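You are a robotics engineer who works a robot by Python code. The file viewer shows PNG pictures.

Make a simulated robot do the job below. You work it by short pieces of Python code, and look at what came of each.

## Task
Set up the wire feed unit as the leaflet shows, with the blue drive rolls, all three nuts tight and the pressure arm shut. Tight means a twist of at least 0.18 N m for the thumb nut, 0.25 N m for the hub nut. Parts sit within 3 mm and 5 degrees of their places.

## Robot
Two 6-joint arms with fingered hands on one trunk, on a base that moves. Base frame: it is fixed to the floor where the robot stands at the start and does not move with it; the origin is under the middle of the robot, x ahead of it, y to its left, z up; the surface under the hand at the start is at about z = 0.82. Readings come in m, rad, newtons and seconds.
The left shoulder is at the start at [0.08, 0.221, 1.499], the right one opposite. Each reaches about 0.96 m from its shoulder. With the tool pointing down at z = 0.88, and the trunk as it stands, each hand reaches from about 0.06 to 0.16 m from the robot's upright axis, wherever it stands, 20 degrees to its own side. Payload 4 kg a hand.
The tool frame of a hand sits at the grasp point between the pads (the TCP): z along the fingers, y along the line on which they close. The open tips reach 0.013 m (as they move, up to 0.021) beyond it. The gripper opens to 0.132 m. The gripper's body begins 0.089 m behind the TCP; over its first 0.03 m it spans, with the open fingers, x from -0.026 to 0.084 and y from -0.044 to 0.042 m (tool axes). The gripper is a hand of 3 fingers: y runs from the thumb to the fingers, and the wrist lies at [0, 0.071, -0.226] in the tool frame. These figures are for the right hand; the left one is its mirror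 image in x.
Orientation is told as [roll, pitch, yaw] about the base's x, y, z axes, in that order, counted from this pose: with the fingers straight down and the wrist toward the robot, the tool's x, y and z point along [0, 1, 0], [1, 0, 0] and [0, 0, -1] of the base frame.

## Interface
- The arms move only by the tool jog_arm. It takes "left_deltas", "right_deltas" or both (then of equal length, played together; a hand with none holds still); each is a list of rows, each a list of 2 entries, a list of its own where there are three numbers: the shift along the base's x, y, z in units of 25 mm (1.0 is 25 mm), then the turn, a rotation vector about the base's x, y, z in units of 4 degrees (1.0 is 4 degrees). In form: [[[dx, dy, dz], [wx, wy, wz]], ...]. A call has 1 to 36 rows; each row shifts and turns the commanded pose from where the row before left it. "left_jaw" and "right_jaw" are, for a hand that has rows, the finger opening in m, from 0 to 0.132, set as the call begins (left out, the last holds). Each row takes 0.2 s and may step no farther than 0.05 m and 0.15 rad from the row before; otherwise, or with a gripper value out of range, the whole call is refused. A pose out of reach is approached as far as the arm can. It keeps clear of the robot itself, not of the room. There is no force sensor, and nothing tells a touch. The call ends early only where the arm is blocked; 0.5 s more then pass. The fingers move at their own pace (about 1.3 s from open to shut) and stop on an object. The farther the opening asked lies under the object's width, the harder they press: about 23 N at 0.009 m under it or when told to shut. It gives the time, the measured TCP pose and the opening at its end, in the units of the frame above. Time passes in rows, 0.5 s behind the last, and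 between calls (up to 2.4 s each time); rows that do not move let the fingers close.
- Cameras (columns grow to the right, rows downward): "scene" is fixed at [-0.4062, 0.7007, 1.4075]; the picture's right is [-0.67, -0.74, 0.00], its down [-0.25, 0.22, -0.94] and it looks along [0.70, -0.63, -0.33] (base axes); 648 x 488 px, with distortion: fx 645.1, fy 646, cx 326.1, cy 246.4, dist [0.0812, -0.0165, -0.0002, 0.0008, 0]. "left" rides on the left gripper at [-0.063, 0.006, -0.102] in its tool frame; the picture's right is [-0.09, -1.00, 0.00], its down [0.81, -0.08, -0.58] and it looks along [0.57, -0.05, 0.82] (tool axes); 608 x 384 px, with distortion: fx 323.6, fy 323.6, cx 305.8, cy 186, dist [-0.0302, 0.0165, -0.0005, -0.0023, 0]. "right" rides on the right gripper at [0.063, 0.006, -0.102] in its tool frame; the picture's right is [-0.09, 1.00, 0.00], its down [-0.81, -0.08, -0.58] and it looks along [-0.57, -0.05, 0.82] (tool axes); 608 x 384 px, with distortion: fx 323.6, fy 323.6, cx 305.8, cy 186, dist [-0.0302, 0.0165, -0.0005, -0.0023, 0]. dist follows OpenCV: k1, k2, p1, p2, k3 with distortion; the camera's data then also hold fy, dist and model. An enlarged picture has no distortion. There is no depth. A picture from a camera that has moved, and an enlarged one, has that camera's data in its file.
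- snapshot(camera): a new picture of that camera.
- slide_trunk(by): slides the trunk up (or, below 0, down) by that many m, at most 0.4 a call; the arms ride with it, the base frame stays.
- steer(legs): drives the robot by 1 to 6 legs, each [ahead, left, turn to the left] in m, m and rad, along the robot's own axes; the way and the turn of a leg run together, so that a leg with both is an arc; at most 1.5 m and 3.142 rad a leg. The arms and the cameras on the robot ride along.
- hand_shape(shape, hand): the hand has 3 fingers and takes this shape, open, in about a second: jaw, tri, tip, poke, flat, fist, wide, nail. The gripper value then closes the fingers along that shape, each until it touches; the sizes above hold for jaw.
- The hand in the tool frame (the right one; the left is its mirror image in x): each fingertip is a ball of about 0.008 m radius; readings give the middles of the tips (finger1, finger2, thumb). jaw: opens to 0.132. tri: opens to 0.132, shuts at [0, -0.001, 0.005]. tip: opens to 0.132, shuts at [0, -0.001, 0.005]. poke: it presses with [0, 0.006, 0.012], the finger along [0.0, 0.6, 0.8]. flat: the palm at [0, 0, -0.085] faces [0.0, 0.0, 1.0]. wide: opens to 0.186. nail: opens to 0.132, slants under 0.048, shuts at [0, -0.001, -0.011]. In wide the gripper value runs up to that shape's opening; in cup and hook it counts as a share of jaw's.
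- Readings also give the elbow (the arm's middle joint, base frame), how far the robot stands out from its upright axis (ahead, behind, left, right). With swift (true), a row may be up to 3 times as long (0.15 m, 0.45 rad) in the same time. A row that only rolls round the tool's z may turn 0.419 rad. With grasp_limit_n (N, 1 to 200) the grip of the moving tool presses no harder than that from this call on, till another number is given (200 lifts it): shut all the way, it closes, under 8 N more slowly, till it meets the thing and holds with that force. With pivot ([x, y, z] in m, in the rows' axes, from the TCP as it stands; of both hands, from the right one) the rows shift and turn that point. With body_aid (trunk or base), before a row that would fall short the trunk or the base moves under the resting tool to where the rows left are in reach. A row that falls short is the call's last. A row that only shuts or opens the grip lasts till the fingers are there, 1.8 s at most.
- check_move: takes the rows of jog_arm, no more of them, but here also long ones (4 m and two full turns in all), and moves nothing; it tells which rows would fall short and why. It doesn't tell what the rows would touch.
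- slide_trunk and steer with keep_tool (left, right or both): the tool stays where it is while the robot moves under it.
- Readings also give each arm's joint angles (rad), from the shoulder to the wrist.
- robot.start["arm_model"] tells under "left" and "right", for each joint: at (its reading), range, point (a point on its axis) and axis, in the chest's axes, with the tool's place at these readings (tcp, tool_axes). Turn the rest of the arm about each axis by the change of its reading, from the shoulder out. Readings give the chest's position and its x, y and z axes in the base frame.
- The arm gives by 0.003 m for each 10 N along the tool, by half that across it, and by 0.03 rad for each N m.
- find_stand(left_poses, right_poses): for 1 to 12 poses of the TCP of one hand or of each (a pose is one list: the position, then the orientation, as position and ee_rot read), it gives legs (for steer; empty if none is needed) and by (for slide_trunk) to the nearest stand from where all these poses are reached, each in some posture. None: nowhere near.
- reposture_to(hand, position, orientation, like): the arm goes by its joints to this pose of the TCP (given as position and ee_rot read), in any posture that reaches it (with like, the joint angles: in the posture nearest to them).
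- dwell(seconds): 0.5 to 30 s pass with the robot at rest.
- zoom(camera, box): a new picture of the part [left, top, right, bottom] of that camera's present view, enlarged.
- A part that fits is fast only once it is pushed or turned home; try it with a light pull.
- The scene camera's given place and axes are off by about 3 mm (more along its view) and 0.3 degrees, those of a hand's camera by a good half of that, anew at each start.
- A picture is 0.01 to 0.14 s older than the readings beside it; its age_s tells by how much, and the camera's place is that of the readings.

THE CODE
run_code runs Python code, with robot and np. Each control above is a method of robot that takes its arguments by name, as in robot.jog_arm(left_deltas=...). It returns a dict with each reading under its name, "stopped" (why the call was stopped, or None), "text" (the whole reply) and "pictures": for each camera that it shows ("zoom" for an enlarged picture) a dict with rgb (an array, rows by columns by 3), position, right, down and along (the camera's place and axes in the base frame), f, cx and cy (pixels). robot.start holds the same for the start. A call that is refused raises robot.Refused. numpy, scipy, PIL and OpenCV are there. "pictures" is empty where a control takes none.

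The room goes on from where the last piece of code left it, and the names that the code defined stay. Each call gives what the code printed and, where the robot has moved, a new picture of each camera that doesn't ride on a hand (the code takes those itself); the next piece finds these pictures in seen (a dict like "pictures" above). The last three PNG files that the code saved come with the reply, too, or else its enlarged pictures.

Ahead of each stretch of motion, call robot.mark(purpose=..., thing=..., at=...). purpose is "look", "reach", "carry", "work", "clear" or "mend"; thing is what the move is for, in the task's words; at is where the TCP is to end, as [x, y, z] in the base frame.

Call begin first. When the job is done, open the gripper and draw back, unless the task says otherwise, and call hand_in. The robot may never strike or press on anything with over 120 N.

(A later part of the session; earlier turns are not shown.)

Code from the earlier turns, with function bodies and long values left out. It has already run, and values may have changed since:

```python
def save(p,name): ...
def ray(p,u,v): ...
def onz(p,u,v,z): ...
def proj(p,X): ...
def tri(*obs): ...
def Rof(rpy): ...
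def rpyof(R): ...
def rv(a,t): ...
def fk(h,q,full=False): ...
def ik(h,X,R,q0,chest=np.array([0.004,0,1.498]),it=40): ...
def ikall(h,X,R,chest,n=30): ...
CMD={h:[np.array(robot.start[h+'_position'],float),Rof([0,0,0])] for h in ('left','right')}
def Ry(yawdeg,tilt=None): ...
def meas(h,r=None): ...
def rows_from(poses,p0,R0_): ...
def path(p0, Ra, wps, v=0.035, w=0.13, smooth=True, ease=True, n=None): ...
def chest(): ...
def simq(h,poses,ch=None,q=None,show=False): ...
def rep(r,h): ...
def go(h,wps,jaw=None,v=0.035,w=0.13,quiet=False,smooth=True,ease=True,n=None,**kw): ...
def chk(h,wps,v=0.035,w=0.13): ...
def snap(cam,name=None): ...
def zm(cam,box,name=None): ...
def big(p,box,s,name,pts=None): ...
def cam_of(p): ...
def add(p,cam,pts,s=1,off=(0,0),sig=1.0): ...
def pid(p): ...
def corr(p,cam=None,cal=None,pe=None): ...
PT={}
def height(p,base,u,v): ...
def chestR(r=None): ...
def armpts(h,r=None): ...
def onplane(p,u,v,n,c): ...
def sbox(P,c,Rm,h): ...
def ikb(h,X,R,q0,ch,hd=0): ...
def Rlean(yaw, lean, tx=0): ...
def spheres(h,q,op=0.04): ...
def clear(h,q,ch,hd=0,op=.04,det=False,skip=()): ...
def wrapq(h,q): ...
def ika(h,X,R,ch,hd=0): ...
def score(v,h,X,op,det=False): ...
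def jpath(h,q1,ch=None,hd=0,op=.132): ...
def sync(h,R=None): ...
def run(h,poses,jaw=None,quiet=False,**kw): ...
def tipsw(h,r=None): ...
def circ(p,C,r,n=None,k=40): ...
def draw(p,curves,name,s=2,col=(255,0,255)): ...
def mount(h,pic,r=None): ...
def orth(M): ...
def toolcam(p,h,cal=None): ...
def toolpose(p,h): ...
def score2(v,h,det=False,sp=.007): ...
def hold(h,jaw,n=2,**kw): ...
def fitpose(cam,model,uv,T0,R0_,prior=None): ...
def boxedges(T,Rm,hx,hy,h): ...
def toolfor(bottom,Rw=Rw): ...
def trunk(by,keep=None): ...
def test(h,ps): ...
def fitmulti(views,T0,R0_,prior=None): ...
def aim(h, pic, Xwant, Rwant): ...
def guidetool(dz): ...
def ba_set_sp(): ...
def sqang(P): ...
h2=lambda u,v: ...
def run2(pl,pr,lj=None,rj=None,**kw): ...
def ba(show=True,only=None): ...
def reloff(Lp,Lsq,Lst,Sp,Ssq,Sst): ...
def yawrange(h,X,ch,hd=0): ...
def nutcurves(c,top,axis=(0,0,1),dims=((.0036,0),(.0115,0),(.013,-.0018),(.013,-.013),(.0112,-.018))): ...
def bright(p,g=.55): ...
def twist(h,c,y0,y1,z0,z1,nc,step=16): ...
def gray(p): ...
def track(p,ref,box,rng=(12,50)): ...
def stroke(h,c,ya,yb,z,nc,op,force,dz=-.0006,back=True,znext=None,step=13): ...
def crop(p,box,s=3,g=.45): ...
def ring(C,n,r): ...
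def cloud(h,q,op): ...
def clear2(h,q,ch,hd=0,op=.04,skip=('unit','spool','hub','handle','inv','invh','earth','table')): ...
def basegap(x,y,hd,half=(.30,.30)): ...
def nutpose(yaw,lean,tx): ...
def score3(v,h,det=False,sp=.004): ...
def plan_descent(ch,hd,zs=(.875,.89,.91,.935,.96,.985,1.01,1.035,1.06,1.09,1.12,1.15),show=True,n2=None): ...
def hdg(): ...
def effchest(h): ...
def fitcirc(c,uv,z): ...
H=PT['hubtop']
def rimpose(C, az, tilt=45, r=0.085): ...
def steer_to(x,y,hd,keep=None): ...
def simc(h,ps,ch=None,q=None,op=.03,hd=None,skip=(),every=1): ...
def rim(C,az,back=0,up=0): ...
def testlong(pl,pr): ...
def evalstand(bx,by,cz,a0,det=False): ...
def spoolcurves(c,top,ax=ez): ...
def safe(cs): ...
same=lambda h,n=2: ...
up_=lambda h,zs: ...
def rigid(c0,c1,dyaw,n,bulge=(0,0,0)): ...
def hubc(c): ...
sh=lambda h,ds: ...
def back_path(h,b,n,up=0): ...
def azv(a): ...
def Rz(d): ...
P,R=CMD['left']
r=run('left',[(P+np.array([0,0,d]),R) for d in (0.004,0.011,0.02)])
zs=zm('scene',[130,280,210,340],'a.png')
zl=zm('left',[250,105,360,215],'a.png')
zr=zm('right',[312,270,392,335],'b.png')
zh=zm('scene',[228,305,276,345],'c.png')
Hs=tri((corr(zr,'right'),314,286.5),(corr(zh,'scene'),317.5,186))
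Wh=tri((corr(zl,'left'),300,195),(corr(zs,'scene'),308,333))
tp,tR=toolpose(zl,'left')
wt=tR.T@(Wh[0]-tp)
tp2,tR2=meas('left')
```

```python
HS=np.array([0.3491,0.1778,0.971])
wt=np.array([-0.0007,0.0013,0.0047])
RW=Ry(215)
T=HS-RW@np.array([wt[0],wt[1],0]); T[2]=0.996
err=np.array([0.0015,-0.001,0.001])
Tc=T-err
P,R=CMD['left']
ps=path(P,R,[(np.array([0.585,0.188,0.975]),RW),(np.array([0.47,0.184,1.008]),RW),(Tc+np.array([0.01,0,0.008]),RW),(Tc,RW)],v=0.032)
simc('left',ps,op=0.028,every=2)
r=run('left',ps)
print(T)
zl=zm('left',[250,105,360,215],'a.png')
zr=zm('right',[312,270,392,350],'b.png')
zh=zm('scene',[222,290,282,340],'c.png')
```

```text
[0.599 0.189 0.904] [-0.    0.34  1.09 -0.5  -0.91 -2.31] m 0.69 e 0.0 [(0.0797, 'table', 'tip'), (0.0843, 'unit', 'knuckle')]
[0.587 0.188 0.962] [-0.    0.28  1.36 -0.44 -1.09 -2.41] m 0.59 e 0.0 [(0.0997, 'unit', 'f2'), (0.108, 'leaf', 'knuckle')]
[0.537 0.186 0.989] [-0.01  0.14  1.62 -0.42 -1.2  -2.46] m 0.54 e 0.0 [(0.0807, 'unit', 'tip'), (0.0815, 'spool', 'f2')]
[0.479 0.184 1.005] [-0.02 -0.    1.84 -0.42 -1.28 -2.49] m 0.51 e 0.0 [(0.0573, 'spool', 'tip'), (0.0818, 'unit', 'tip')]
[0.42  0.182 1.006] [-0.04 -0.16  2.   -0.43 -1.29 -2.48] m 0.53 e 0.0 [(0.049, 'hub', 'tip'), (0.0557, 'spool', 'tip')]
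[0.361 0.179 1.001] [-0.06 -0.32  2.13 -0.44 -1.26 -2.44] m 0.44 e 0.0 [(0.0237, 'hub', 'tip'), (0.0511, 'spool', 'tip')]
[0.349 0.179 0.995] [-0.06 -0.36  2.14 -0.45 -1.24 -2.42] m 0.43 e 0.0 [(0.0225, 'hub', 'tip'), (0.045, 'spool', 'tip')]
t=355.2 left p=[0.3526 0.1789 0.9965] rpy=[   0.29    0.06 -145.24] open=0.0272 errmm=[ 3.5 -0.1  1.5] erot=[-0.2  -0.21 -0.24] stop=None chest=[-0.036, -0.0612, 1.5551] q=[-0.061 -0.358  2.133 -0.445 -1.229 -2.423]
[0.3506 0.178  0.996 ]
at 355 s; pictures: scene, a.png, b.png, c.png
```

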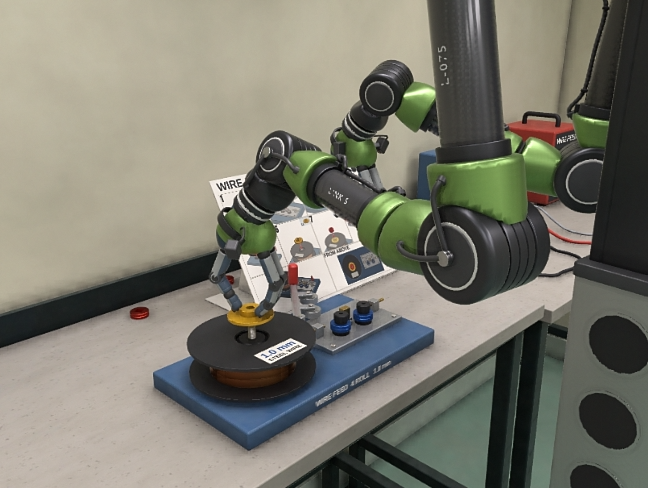

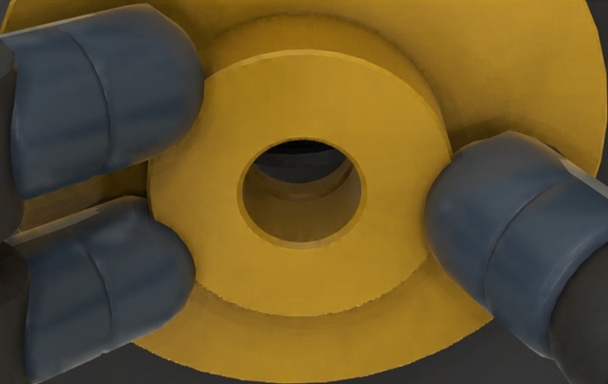

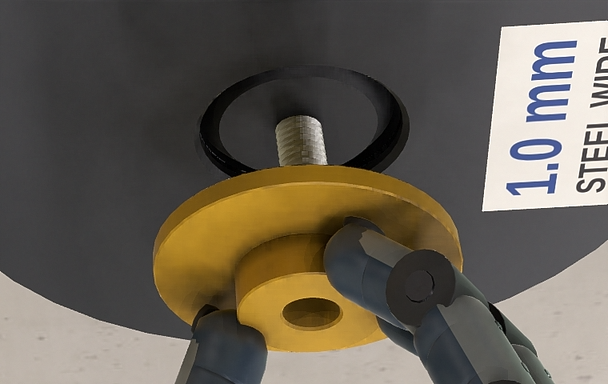

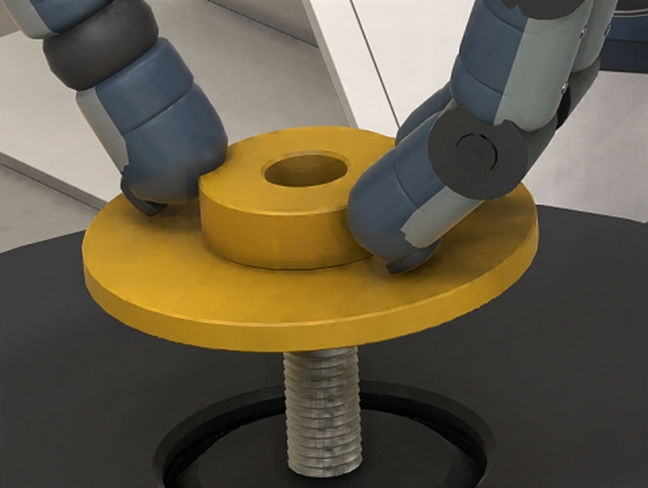

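```python
print(tri((corr(zr,'right'),312,313.5),(corr(zh,'scene'),306.5,169.5)))
print(tri((corr(zl,'left'),302,194),(corr(zh,'scene'),306.5,169.5)))
print(proj(corr(zr,'right'),[0.3491,0.1779,0.9408]), proj(corr(zh,'scene'),[0.3491,0.1779,0.9408]))
```

```text
(array([0.352 , 0.1764, 0.9909]), [0.0003, 0.0003])
(array([0.3502, 0.1782, 0.9921]), [0.0003, 0.0003])
[[297.194  131.2866]] [[323.4677 463.9213]]
at 355 s; pictures: none, as the robot has not moved
```

```python
P,R=CMD['left']
d=np.array([-0.0024,0.0007,0])
r=run('left',[(P+d+np.array([0,0,-0.001]),R),(P+d+np.array([0,0,-0.004]),R),(P+d+np.array([0,0,-0.008]),R),(P+d+np.array([0,0,-0.012]),R)])
zl=zm('left',[250,105,360,215],'a.png')
zr=zm('right',[312,270,392,350],'b.png')
zh=zm('scene',[222,290,282,340],'c.png')
```

```text
t=356.6 left p=[0.3493 0.1791 0.9836] rpy=[   0.29    0.06 -145.24] open=0.0271 errmm=[ 2.6 -0.6  0.6] erot=[-0.2  -0.21 -0.24] stop=None chest=[-0.0361, -0.0611, 1.555] q=[-0.063 -0.368  2.103 -0.452 -1.194 -2.402]
at 357 s; pictures: scene, a.png, b.png, c.png
```

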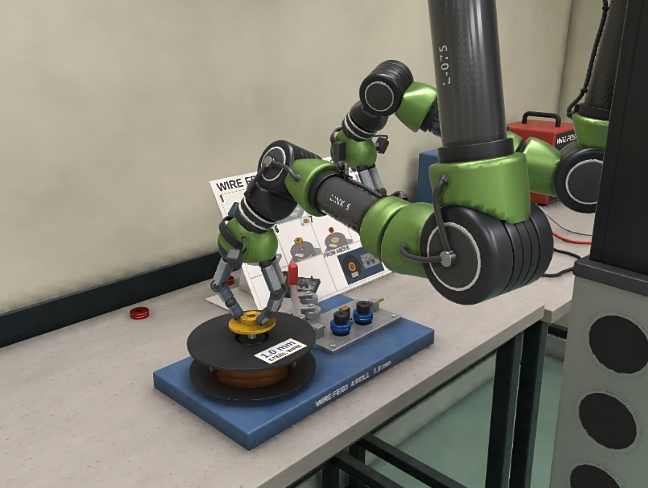

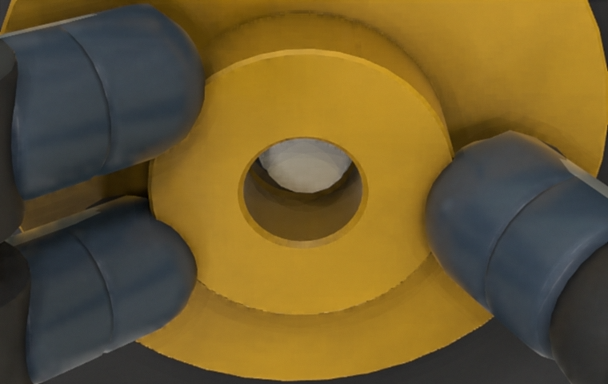

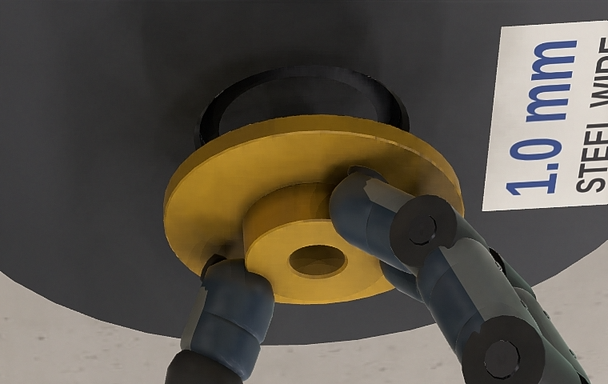

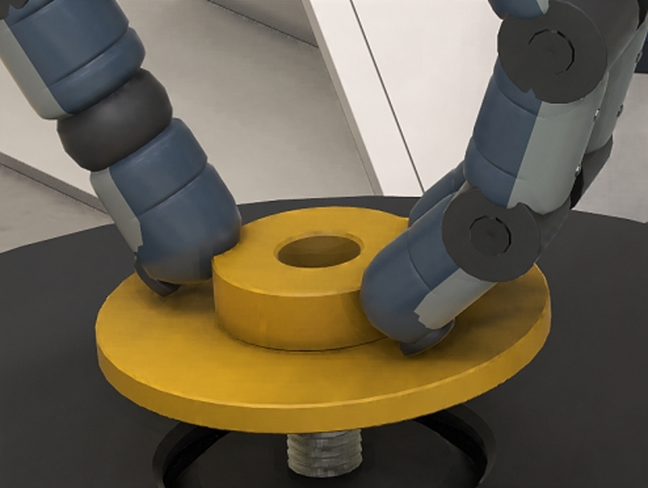

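```python
P,R=CMD['left']
r=run('left',[(P+np.array([0,0,-d]),R) for d in (0.006,0.013,0.018,0.0215)])
zl=zm('left',[250,105,360,215],'a.png')
zr=zm('right',[312,260,392,340],'b.png')
zh=zm('scene',[222,305,282,355],'c.png')
```

```text
t=357.8 left p=[0.3486 0.1793 0.9635] rpy=[   0.17    0.06 -145.24] open=0.027 errmm=[ 1.9 -0.4  2. ] erot=[-0.11 -0.15 -0.24] stop=None chest=[-0.0364, -0.0613, 1.5551] q=[-0.063 -0.368  2.042 -0.464 -1.138 -2.372]
at 358 s; pictures: scene, a.png, b.png, c.png
```

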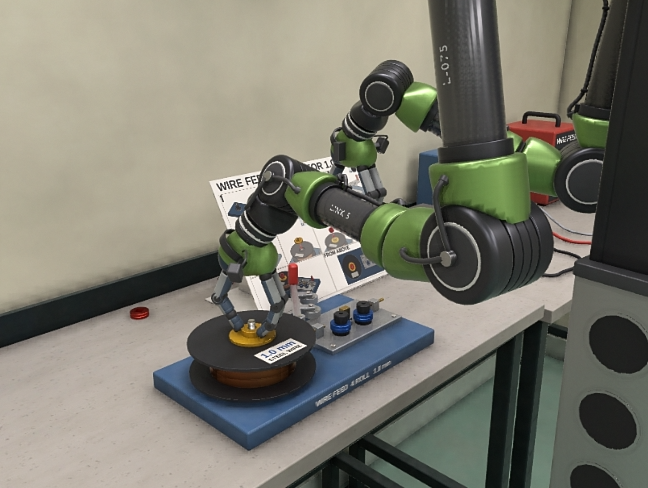

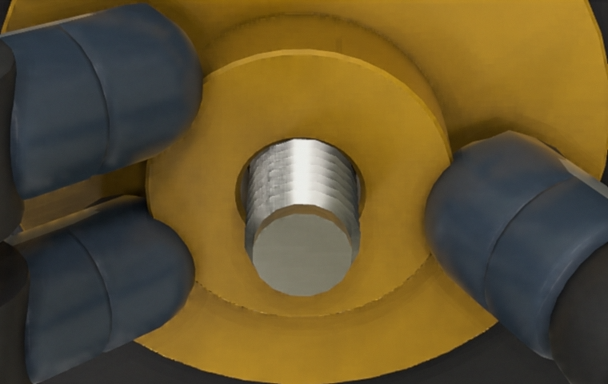

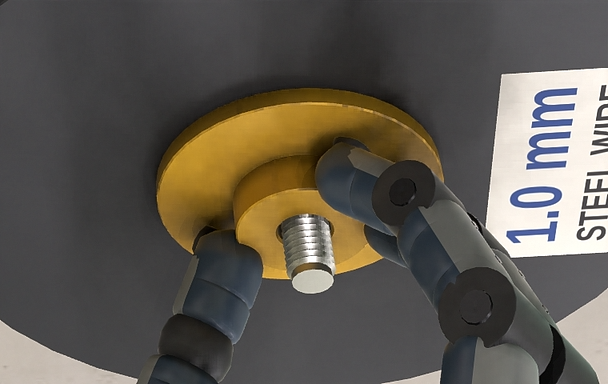

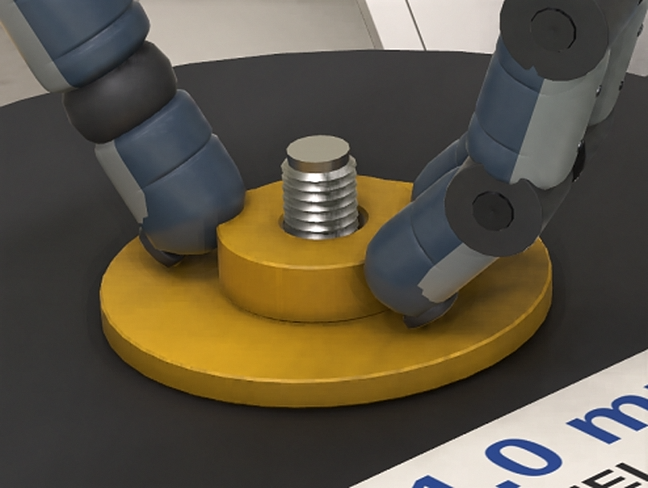

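```python
P,R=CMD['left']
NUT=np.array([0.5568,0.0857,0.871])
RN=Ry(192)
pre=NUT-RN[:,1]*0.0015-np.array([0.002,-0.001,0]); pre[2]=0.915
ps1=[(P,R),(P+np.array([0,0,0.001]),R),(P+np.array([0,0,0.010]),R)]
ps2=path(ps1[-1][0],R,[(P+np.array([0.005,0,0.042]),R),(np.array([0.46,0.135,1.005]),Ry(203)),(pre+np.array([-0.005,0.002,0.045]),RN),(pre,RN)],v=0.036)
simc('left',ps1+ps2,op=0.056,every=2)
test('left',ps1+ps2)
robot.mark(purpose='clear',thing='yellow washer',at=[float(v) for v in P+np.array([0,0,0.04])])
```

```text
[0.347 0.18  0.962] [-0.06 -0.37  2.04 -0.47 -1.14 -2.37] m 0.53 e 0.0 [(0.0115, 'spool', 'tip'), (0.0256, 'hub', 'tip')]
[0.347 0.18  0.972] [-0.06 -0.37  2.07 -0.46 -1.17 -2.38] m 0.5 e 0.0 [(0.0215, 'spool', 'tip'), (0.0256, 'hub', 'tip')]
[0.375 0.17  1.004] [-0.08 -0.28  2.1  -0.43 -1.26 -2.46] m 0.47 e 0.0 [(0.0283, 'hub', 'tip'), (0.0538, 'spool', 'tip')]
[0.436 0.145 1.005] [-0.12 -0.13  1.96 -0.38 -1.25 -2.55] m 0.46 e 0.0 [(0.0547, 'spool', 'tip'), (0.0602, 'hub', 'tip')]
[0.493 0.119 0.989] [-0.15  0.02  1.76 -0.34 -1.17 -2.61] m 0.39 e 0.0 [(0.0409, 'spool', 'tip'), (0.0659, 'unit', 'tip')]
[0.545 0.092 0.96 ] [-0.17  0.15  1.51 -0.3  -1.03 -2.67] m 0.34 e 0.0 [(0.0506, 'leaf', 'f1'), (0.0512, 'unit', 'tip')]
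[0.556 0.087 0.915] [-0.18  0.2   1.32 -0.33 -0.9  -2.62] m 0.39 e 0.0 [(0.0287, 'leaf', 'palm'), (0.0345, 'unit', 'f2')]
13 every row is in reach
at 358 s; pictures: scene
```

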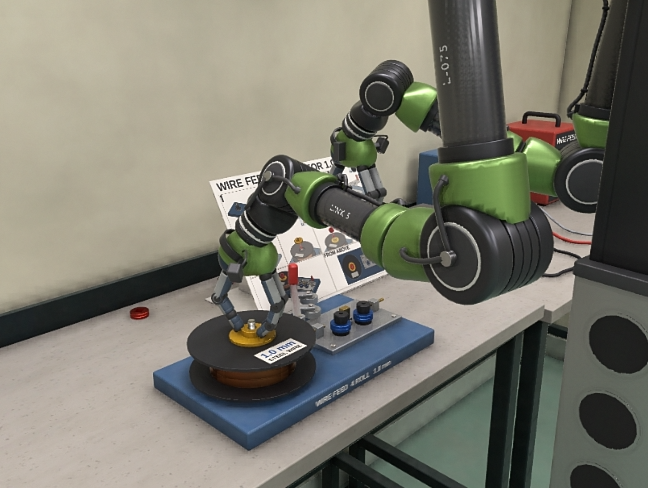

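```python
ps1=[(P,R),(P+np.array([0,0,0.001]),R),(P+np.array([0,0,0.012]),R),(P+np.array([0.002,0,0.032]),R)]
r=run('left',ps1,jaw=0.056)
robot.mark(purpose='reach',thing='red hub nut',at=[0.558,0.086,0.868])
ps2=path(ps1[-1][0],R,[(np.array([0.40,0.16,1.008]),Ry(209)),(np.array([0.48,0.127,1.002]),Ry(201)),(pre+np.array([-0.005,0.002,0.045]),RN),(pre,RN)],v=0.036)
r=run('left',ps2)
pL=snap('left','l.png')
zh=zm('scene',[222,305,282,355],'c.png')
```

```text
t=360.0 left p=[0.352  0.1793 0.9932] rpy=[   0.29    0.06 -145.24] open=0.0569 errmm=[ 3.3 -0.4 -0.3] erot=[-0.2  -0.21 -0.24] stop=None chest=[-0.0361, -0.0613, 1.555] q=[-0.059 -0.358  2.126 -0.445 -1.22  -2.421]
t=362.3 left p=[0.5569 0.0855 0.9141] rpy=[   0.06   -0.06 -167.99] open=0.0571 errmm=[ 0.6 -1.5 -0.9] erot=[-0.07  0.04  0.01] stop=None chest=[-0.0364, -0.0616, 1.5538] q=[-0.176  0.19   1.337 -0.326 -0.894 -2.62 ]
at 362 s; pictures: scene, l.png, c.png
```

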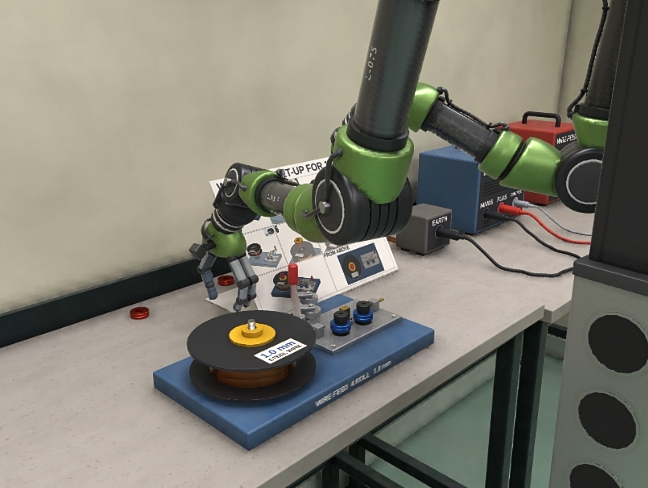

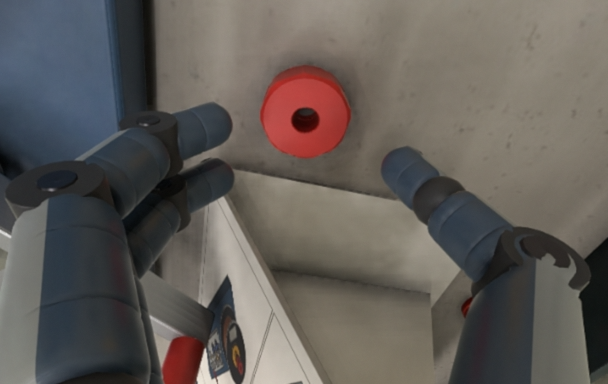

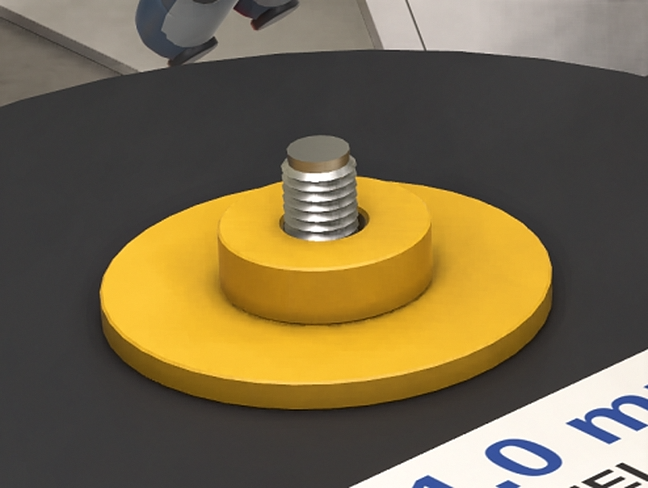

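```python
zl=zm('left',[250,55,362,170],'a.png')
pR=snap('right','r.png')
zl2=zm('scene',[205,295,265,340],'b.png')
```

```text
at 362 s; pictures: a.png, r.png, b.png
```

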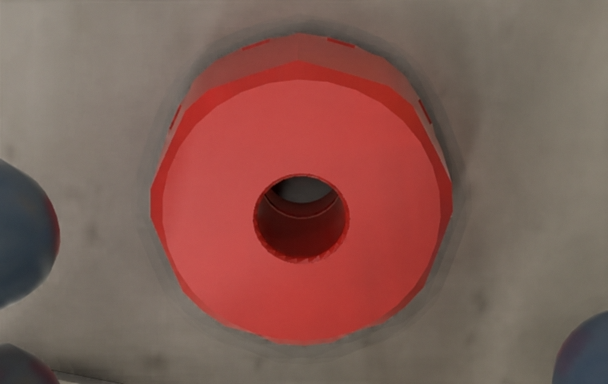

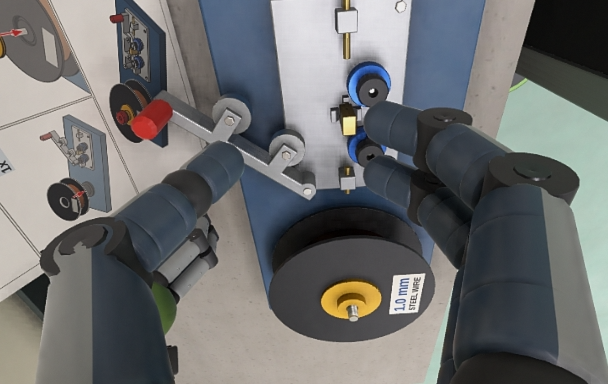

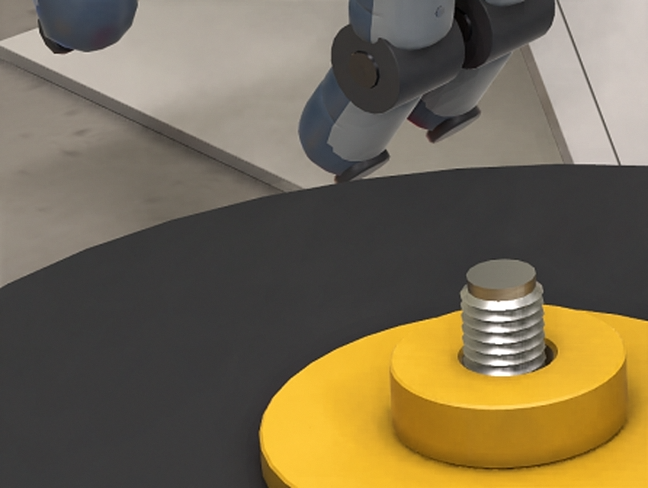

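```python
c=corr(zl,'left')
for z in (0.871,0.8725):
    print(z,onz(c,301,218,z), np.linalg.norm(onz(c,150,205,z-0.002)-onz(c,453,205,z-0.002)), np.linalg.norm(onz(c,253,218,z)-onz(c,349,218,z)))
print(toolpose(zl,'left')[0],meas('left')[0])
# which ray point lies nearest to the earlier scene estimate
print(PT['hubnut'])
```

```text
0.871 [0.5561 0.0861 0.871 ] 0.044080537391715885 0.01387898830247421
0.8725 [0.5559 0.0867 0.8725] 0.04363114039688281 0.0137355434262623
[0.5565 0.0865 0.9149] [0.5569 0.0855 0.9141]
[0.5552 0.0867 0.8725]
at 362 s; pictures: none, as the robot has not moved
```

```python
P,R=CMD['left']
tgt=P+np.array([0.0003,0.0006,0]); tgt[2]=0.869
r=go('left',[(tgt,R)],v=0.022)
pL=snap('left','a.png')
r=hold('left',0.025,3,grasp_limit_n=14)
print(r['left_fingertips'])
pL=snap('left','l.png')
```

```text
t=363.6 left p=[0.5579 0.0861 0.8696] rpy=[   0.06   -0.11 -167.99] open=0.0571 errmm=[ 1.3 -1.5  0.6] erot=[-0.08  0.1   0.01] stop=None chest=[-0.0361, -0.0617, 1.5538] q=[-0.176  0.225  1.159 -0.374 -0.761 -2.552]
t=364.9 left p=[0.5578 0.086  0.8692] rpy=[   0.06   -0.11 -167.99] open=0.0376 errmm=[ 1.2 -1.6  0.2] erot=[-0.08  0.1   0.01] stop=None chest=[-0.0361, -0.0617, 1.5537] q=[-0.176  0.225  1.159 -0.374 -0.759 -2.552]
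[[-0.0129, 0.0273, 0.0053], [0.0122, 0.0264, 0.005], [0.0007, -0.0263, 0.0023]]
at 365 s; pictures: scene, a.png, l.png
```

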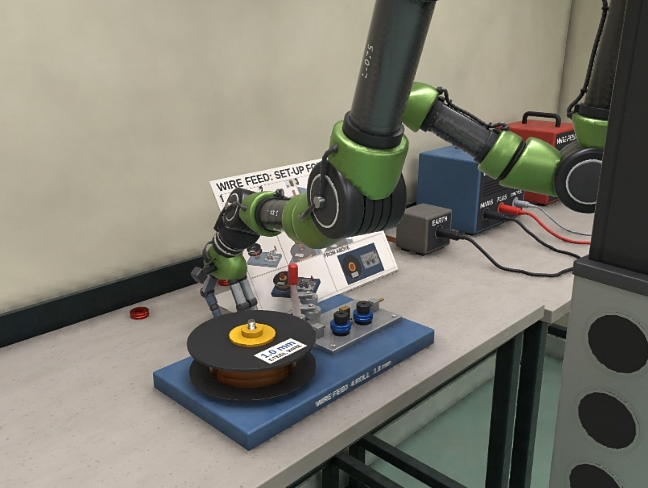

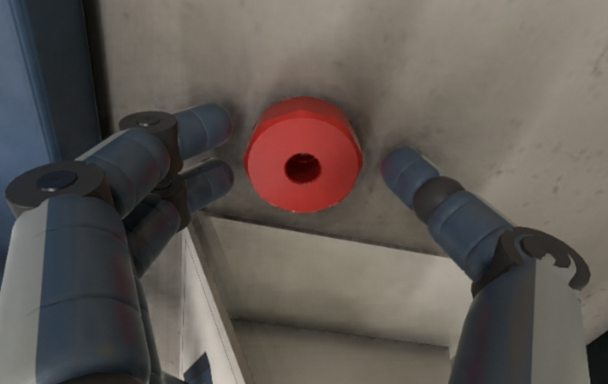

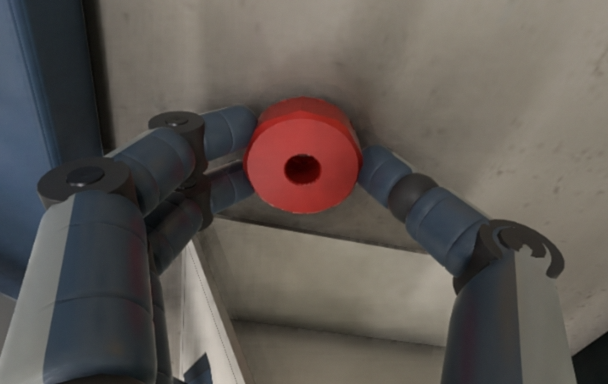

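```python
zl=zm('left',[240,90,365,220],'a.png')
P,R=CMD['left']
RN2=Ry(266)
T=HS-RN2[:,1]*0.001; T[2]=0.997
Tc=T-np.array([0.0028,-0.0005,0.001])
ps=[(P+np.array([0,0,0.006]),R)]+path(P+np.array([0,0,0.006]),R,[(P+np.array([-0.003,0.004,0.07]),Ry(194)),(np.array([0.50,0.125,1.003]),Ry(215)),(np.array([0.40,0.165,1.008]),Ry(248)),(Tc+np.array([0.004,-0.001,0.008]),Ry(264)),(Tc,RN2)],v=0.034,w=0.14)
simc('left',ps,op=0.04,every=2)
test('left',ps)
```

```text
[0.557 0.088 0.875] [-0.17  0.22  1.19 -0.36 -0.78 -2.57] m 0.43 e 0.0 [(0.0204, 'leaf', 'palm'), (0.0241, 'unit', 'knuckle')]
[0.553 0.091 0.927] [-0.17  0.18  1.39 -0.33 -0.95 -2.61] m 0.39 e 0.0 [(0.0366, 'leaf', 'tip'), (0.0426, 'unit', 'f2')]
[0.52  0.112 0.979] [-0.17  0.1   1.64 -0.44 -1.2  -2.44] m 0.56 e 0.0 [(0.0545, 'spool', 'tip'), (0.0595, 'unit', 'tip')]
[0.476 0.135 1.004] [-0.17  0.02  1.81 -0.55 -1.4  -2.23] m 0.6 e 0.0 [(0.0545, 'spool', 'tip'), (0.0812, 'unit', 'tip')]
[0.428 0.154 1.007] [-0.17 -0.07  1.92 -0.64 -1.56 -2.02] m 0.44 e 0.0 [(0.0566, 'spool', 'tip'), (0.0669, 'hub', 'tip')]
[0.38  0.17  1.006] [-0.16 -0.15  2.   -0.7  -1.72 -1.82] m 0.28 e 0.0 [(0.0389, 'hub', 'tip'), (0.0564, 'spool', 'tip')]
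[0.346 0.179 0.996] [-0.15 -0.21  2.02 -0.72 -1.82 -1.66] m 0.19 e 0.0 [(0.0279, 'hub', 'tip'), (0.046, 'spool', 'tip')]
13 every row is in reach
at 365 s; pictures: scene, a.png
```

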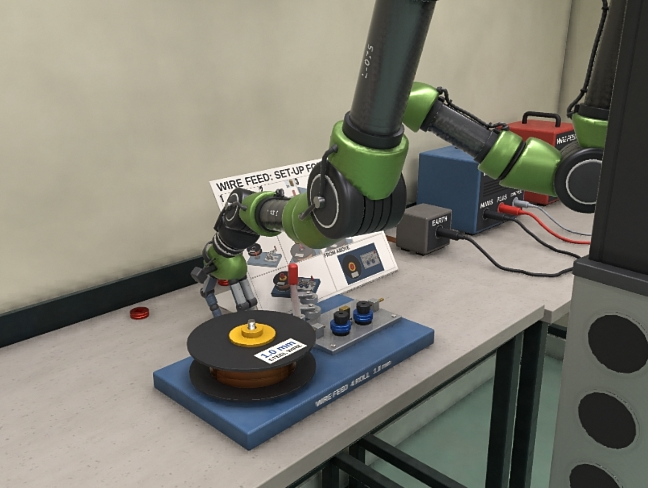

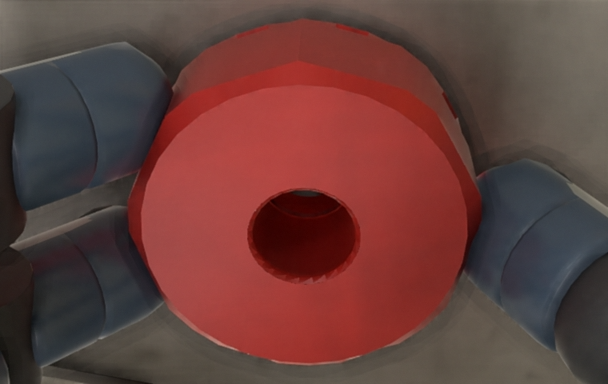

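```python
RN2=Ry(274)
T=HS-RN2[:,1]*0.001; T[2]=0.997
Tc=T-np.array([0.0028,-0.0005,0.001])
ps=[(P+np.array([0,0,0.006]),R)]+path(P+np.array([0,0,0.006]),R,[(P+np.array([-0.003,0.004,0.07]),Ry(194)),(np.array([0.50,0.125,1.003]),Ry(218)),(np.array([0.40,0.165,1.008]),Ry(254)),(Tc+np.array([0.004,-0.001,0.008]),Ry(272)),(Tc,RN2)],v=0.034,w=0.14)
robot.mark(purpose='carry',thing='red hub nut',at=[float(HS[0]),float(HS[1]),0.987])
r=run('left',ps)
print(T)
zl=zm('left',[240,90,365,220],'a.png')
zr=zm('right',[312,280,392,360],'b.png')
zh=zm('scene',[222,290,282,340],'c.png')
```

```text
t=368.3 left p=[0.3483 0.1795 0.9964] rpy=[ -0.06   0.34 -86.23] open=0.0376 errmm=[2.1 0.2 0.4] erot=[ 0.34  0.08 -0.23] stop=None chest=[-0.0367, -0.0621, 1.5542] q=[-0.148 -0.182  1.99  -0.728 -1.901 -1.552]
[0.349  0.1788 0.997 ]
at 368 s; pictures: scene, a.png, b.png, c.png
```

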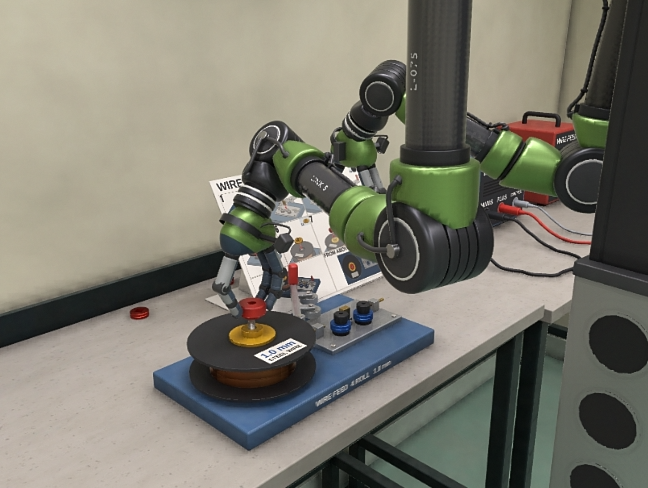

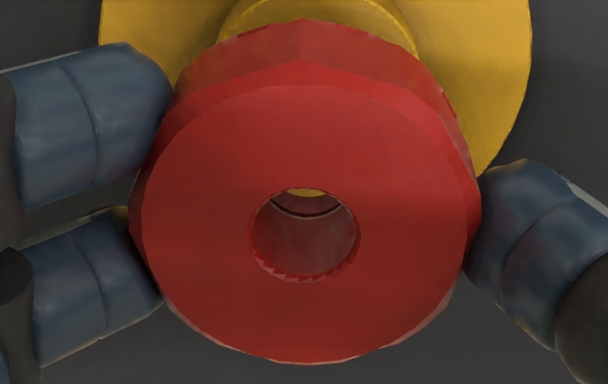

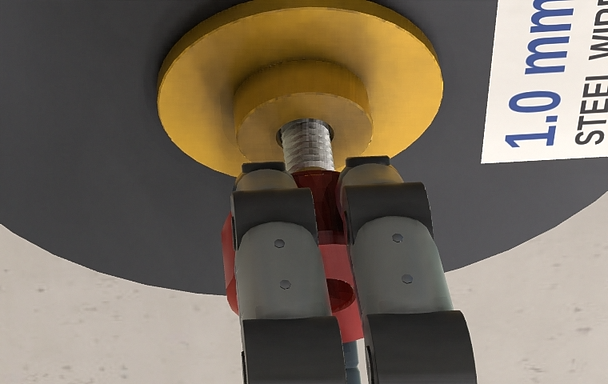

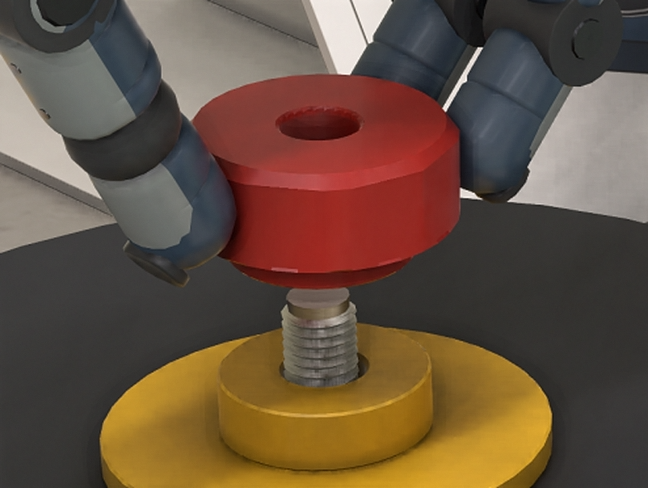

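```python
cl=corr(zl,'left'); cs=corr(zh,'scene'); cr=corr(zr,'right')
Nh=tri((cl,304,234.5),(cs,320,123)); print(Nh)
print(proj(cs,HS), proj(cr,[HS[0],HS[1],0.958]), proj(cr,Nh[0]))
tp,tR=toolpose(zl,'left'); print(tp, tR.T@(Nh[0]-tp))
Wc=np.array([0.3483,0.1785])
draw(cl,[proj(cl,circ_) for circ_ in []],'x.png') if False else None
for z,rad in ((0.9477,0.035),(0.958,0.015)):
    for (u,v) in ([(100,30),(530,30),(500,150)] if rad>0.02 else [(222,30),(412,50)]):
        X=onz(cl,u,v,z); print(z,X,np.linalg.norm(X[:2]-HS[:2]))
```

```text
(array([0.3463, 0.1774, 1.0012]), [0.0002, 0.0002])
[[316.2988 292.93  ]] [[307.7092 139.2765]] [[344.4101 309.6614]]
[0.3476 0.179  0.9976] [-0.0014  0.0014 -0.0036]
0.9477 [0.3457 0.1433 0.9477] 0.034625669918123166
0.9477 [0.3345 0.2127 0.9477] 0.03781764416290587
0.9477 [0.3565 0.2138 0.9477] 0.03674994372029897
0.958 [0.3387 0.1633 0.958 ] 0.017828428188199148
0.958 [0.3372 0.1926 0.958 ] 0.019017832152202697
at 368 s; pictures: none, as the robot has not moved
```

```python
def ring(p,C,r,k=60):
    a=np.linspace(0,2*np.pi,k)
    return proj(p,np.c_[C[0]+r*np.cos(a),C[1]+r*np.sin(a),np.full(k,C[2])])
def hubcurves(p,c,ztop):
    return [ring(p,[c[0],c[1],0.9478],0.035),ring(p,[c[0],c[1],0.958],0.015),ring(p,[c[0],c[1],0.971],0.005),ring(p,[c[0],c[1],ztop],0.007),ring(p,[c[0],c[1],ztop-0.0025],0.022),ring(p,[c[0],c[1],ztop-0.022],0.015)]
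def over(p,curves,name,s=2):
    import cv2
    from PIL import Image
    im=cv2.resize(p['rgb'],None,fx=s,fy=s,interpolation=cv2.INTER_CUBIC).astype(np.float32)
    im=(255*(np.clip(im,0,255)/255)**0.7).astype(np.uint8).copy()
    for cv in curves:
        cv2.polylines(im,[np.round(((np.array(cv)+0.5)*s-0.5)*16).astype(np.int32)],False,(0,255,255),1,cv2.LINE_AA,4)
    Image.fromarray(im).save(name)
zl3=zm('left',[215,45,395,225]); 
over(zr,hubcurves(cr,HS,1.0008),'a.png')
over(zh,hubcurves(cs,HS,1.0008),'b.png')
over(zl3,hubcurves(corr(zl3,'left'),HS,1.0008),'c.png')
```

```text
at 368 s; pictures: a.png, b.png, c.png
```

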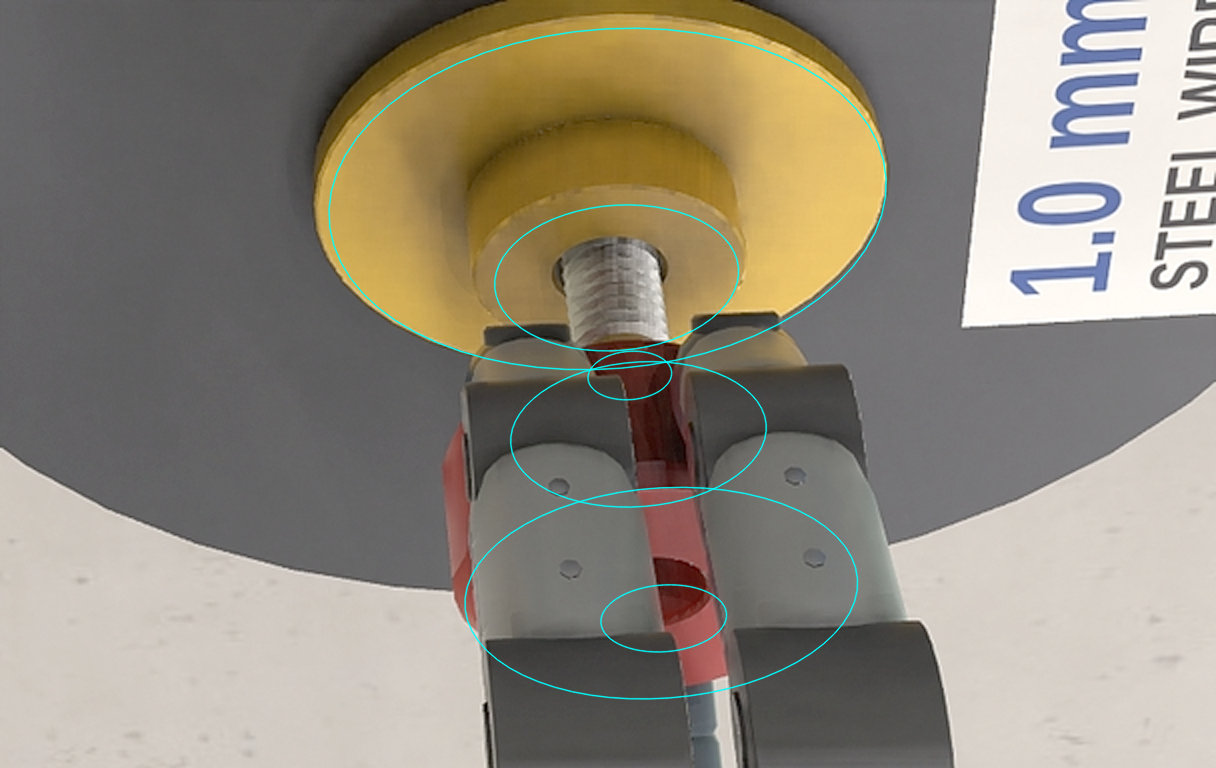

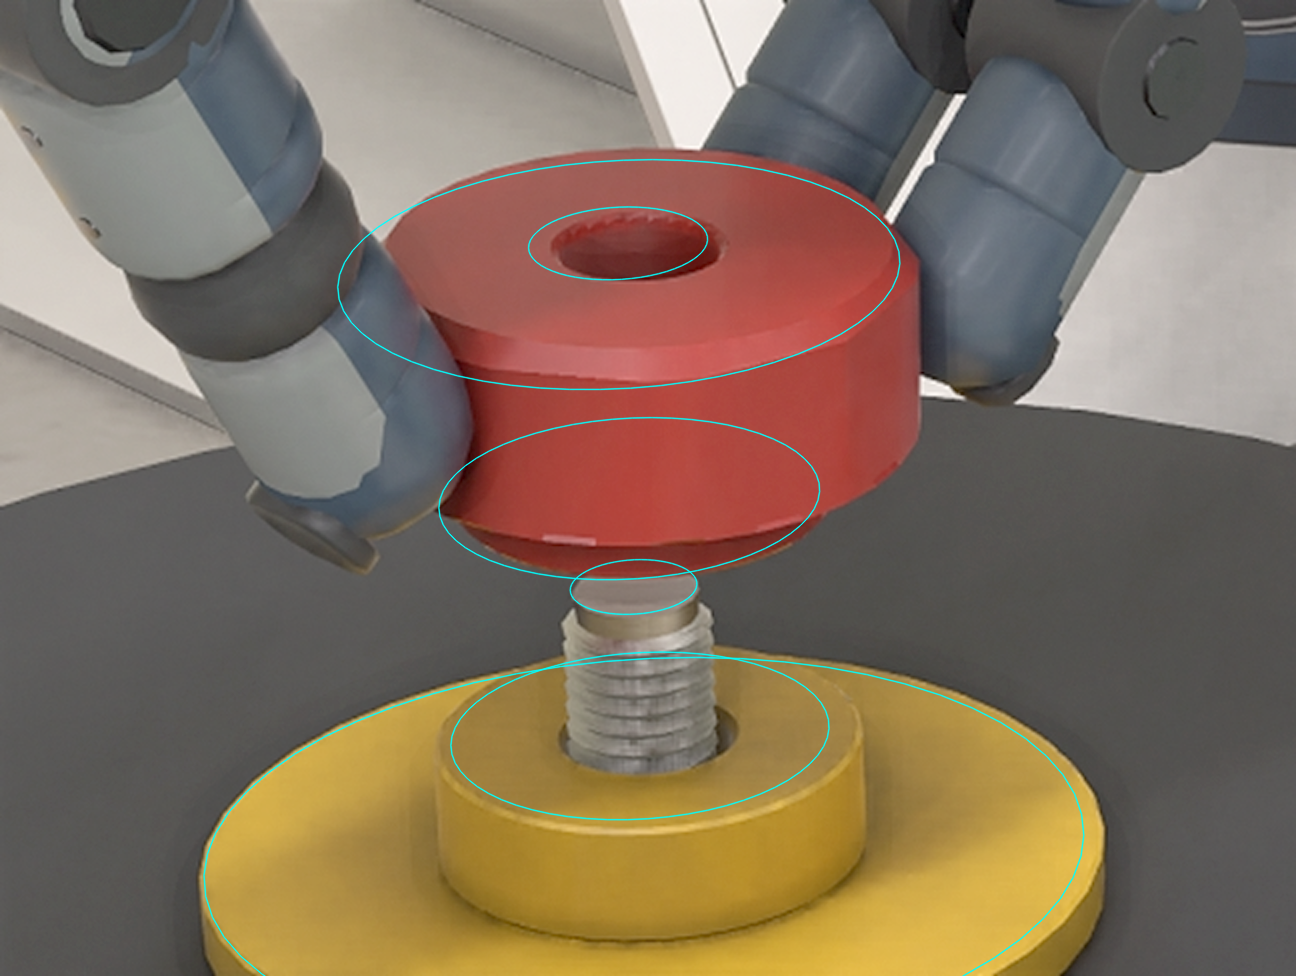

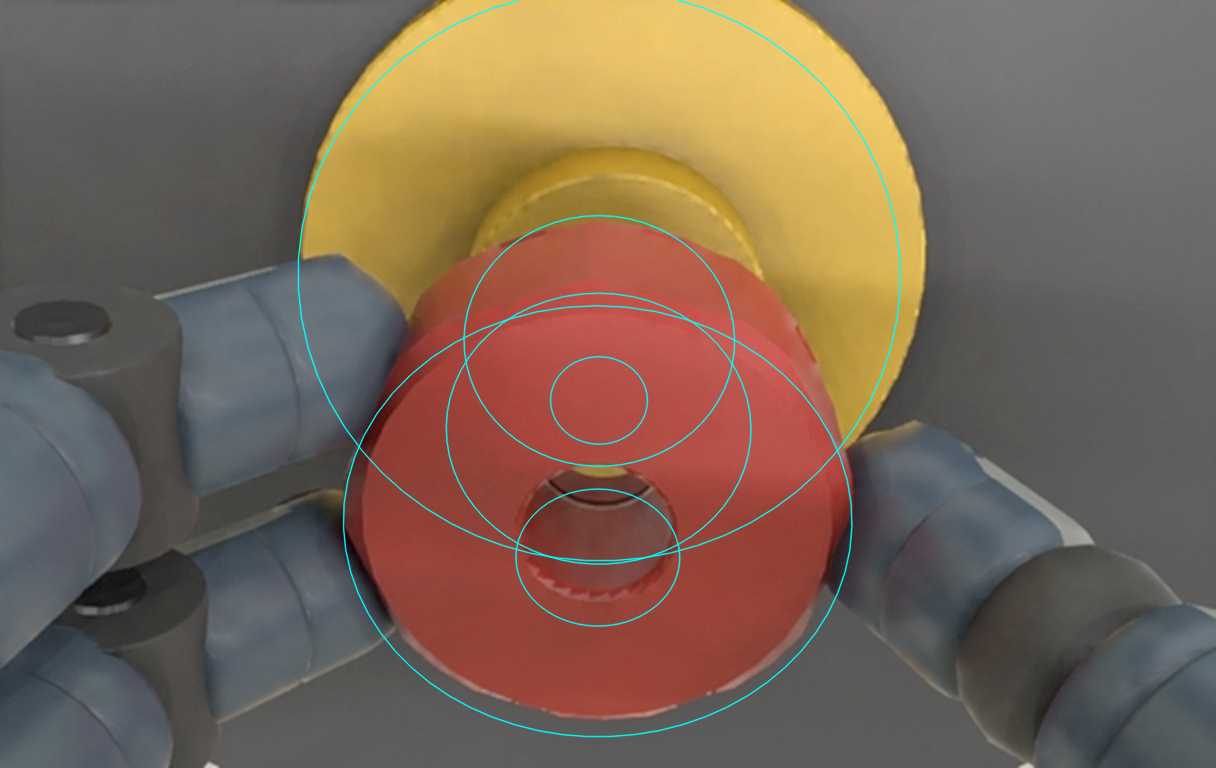

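```python
P,R=CMD['left']
d=np.array([-0.0004,0.0022,0])
r=run('left',[(P+d+np.array([0,0,-0.001]),R),(P+d+np.array([0,0,-0.005]),R),(P+d+np.array([0,0,-0.009]),R),(P+d+np.array([0,0,-0.012]),R)])
zl=zm('left',[215,45,395,225])
zr=zm('right',[312,280,392,360])
zh=zm('scene',[222,290,282,340])
cl=corr(zl,'left'); cs=corr(zh,'scene'); cr=corr(zr,'right')
zt=meas('left')[0][2]+0.0044
over(zr,hubcurves(cr,HS,zt),'a.png'); over(zh,hubcurves(cs,HS,zt),'b.png'); over(zl,hubcurves(cl,HS,zt),'c.png')
```

```text
t=369.6 left p=[0.3483 0.1808 0.9853] rpy=[  0.11  -0.06 -86.23] open=0.0373 errmm=[ 2.5 -0.7  1.3] erot=[-0.05 -0.12 -0.23] stop=None chest=[-0.0368, -0.0622, 1.5542] q=[-0.14  -0.19   1.963 -0.714 -1.864 -1.531]
at 370 s; pictures: scene, a.png, b.png, c.png
```

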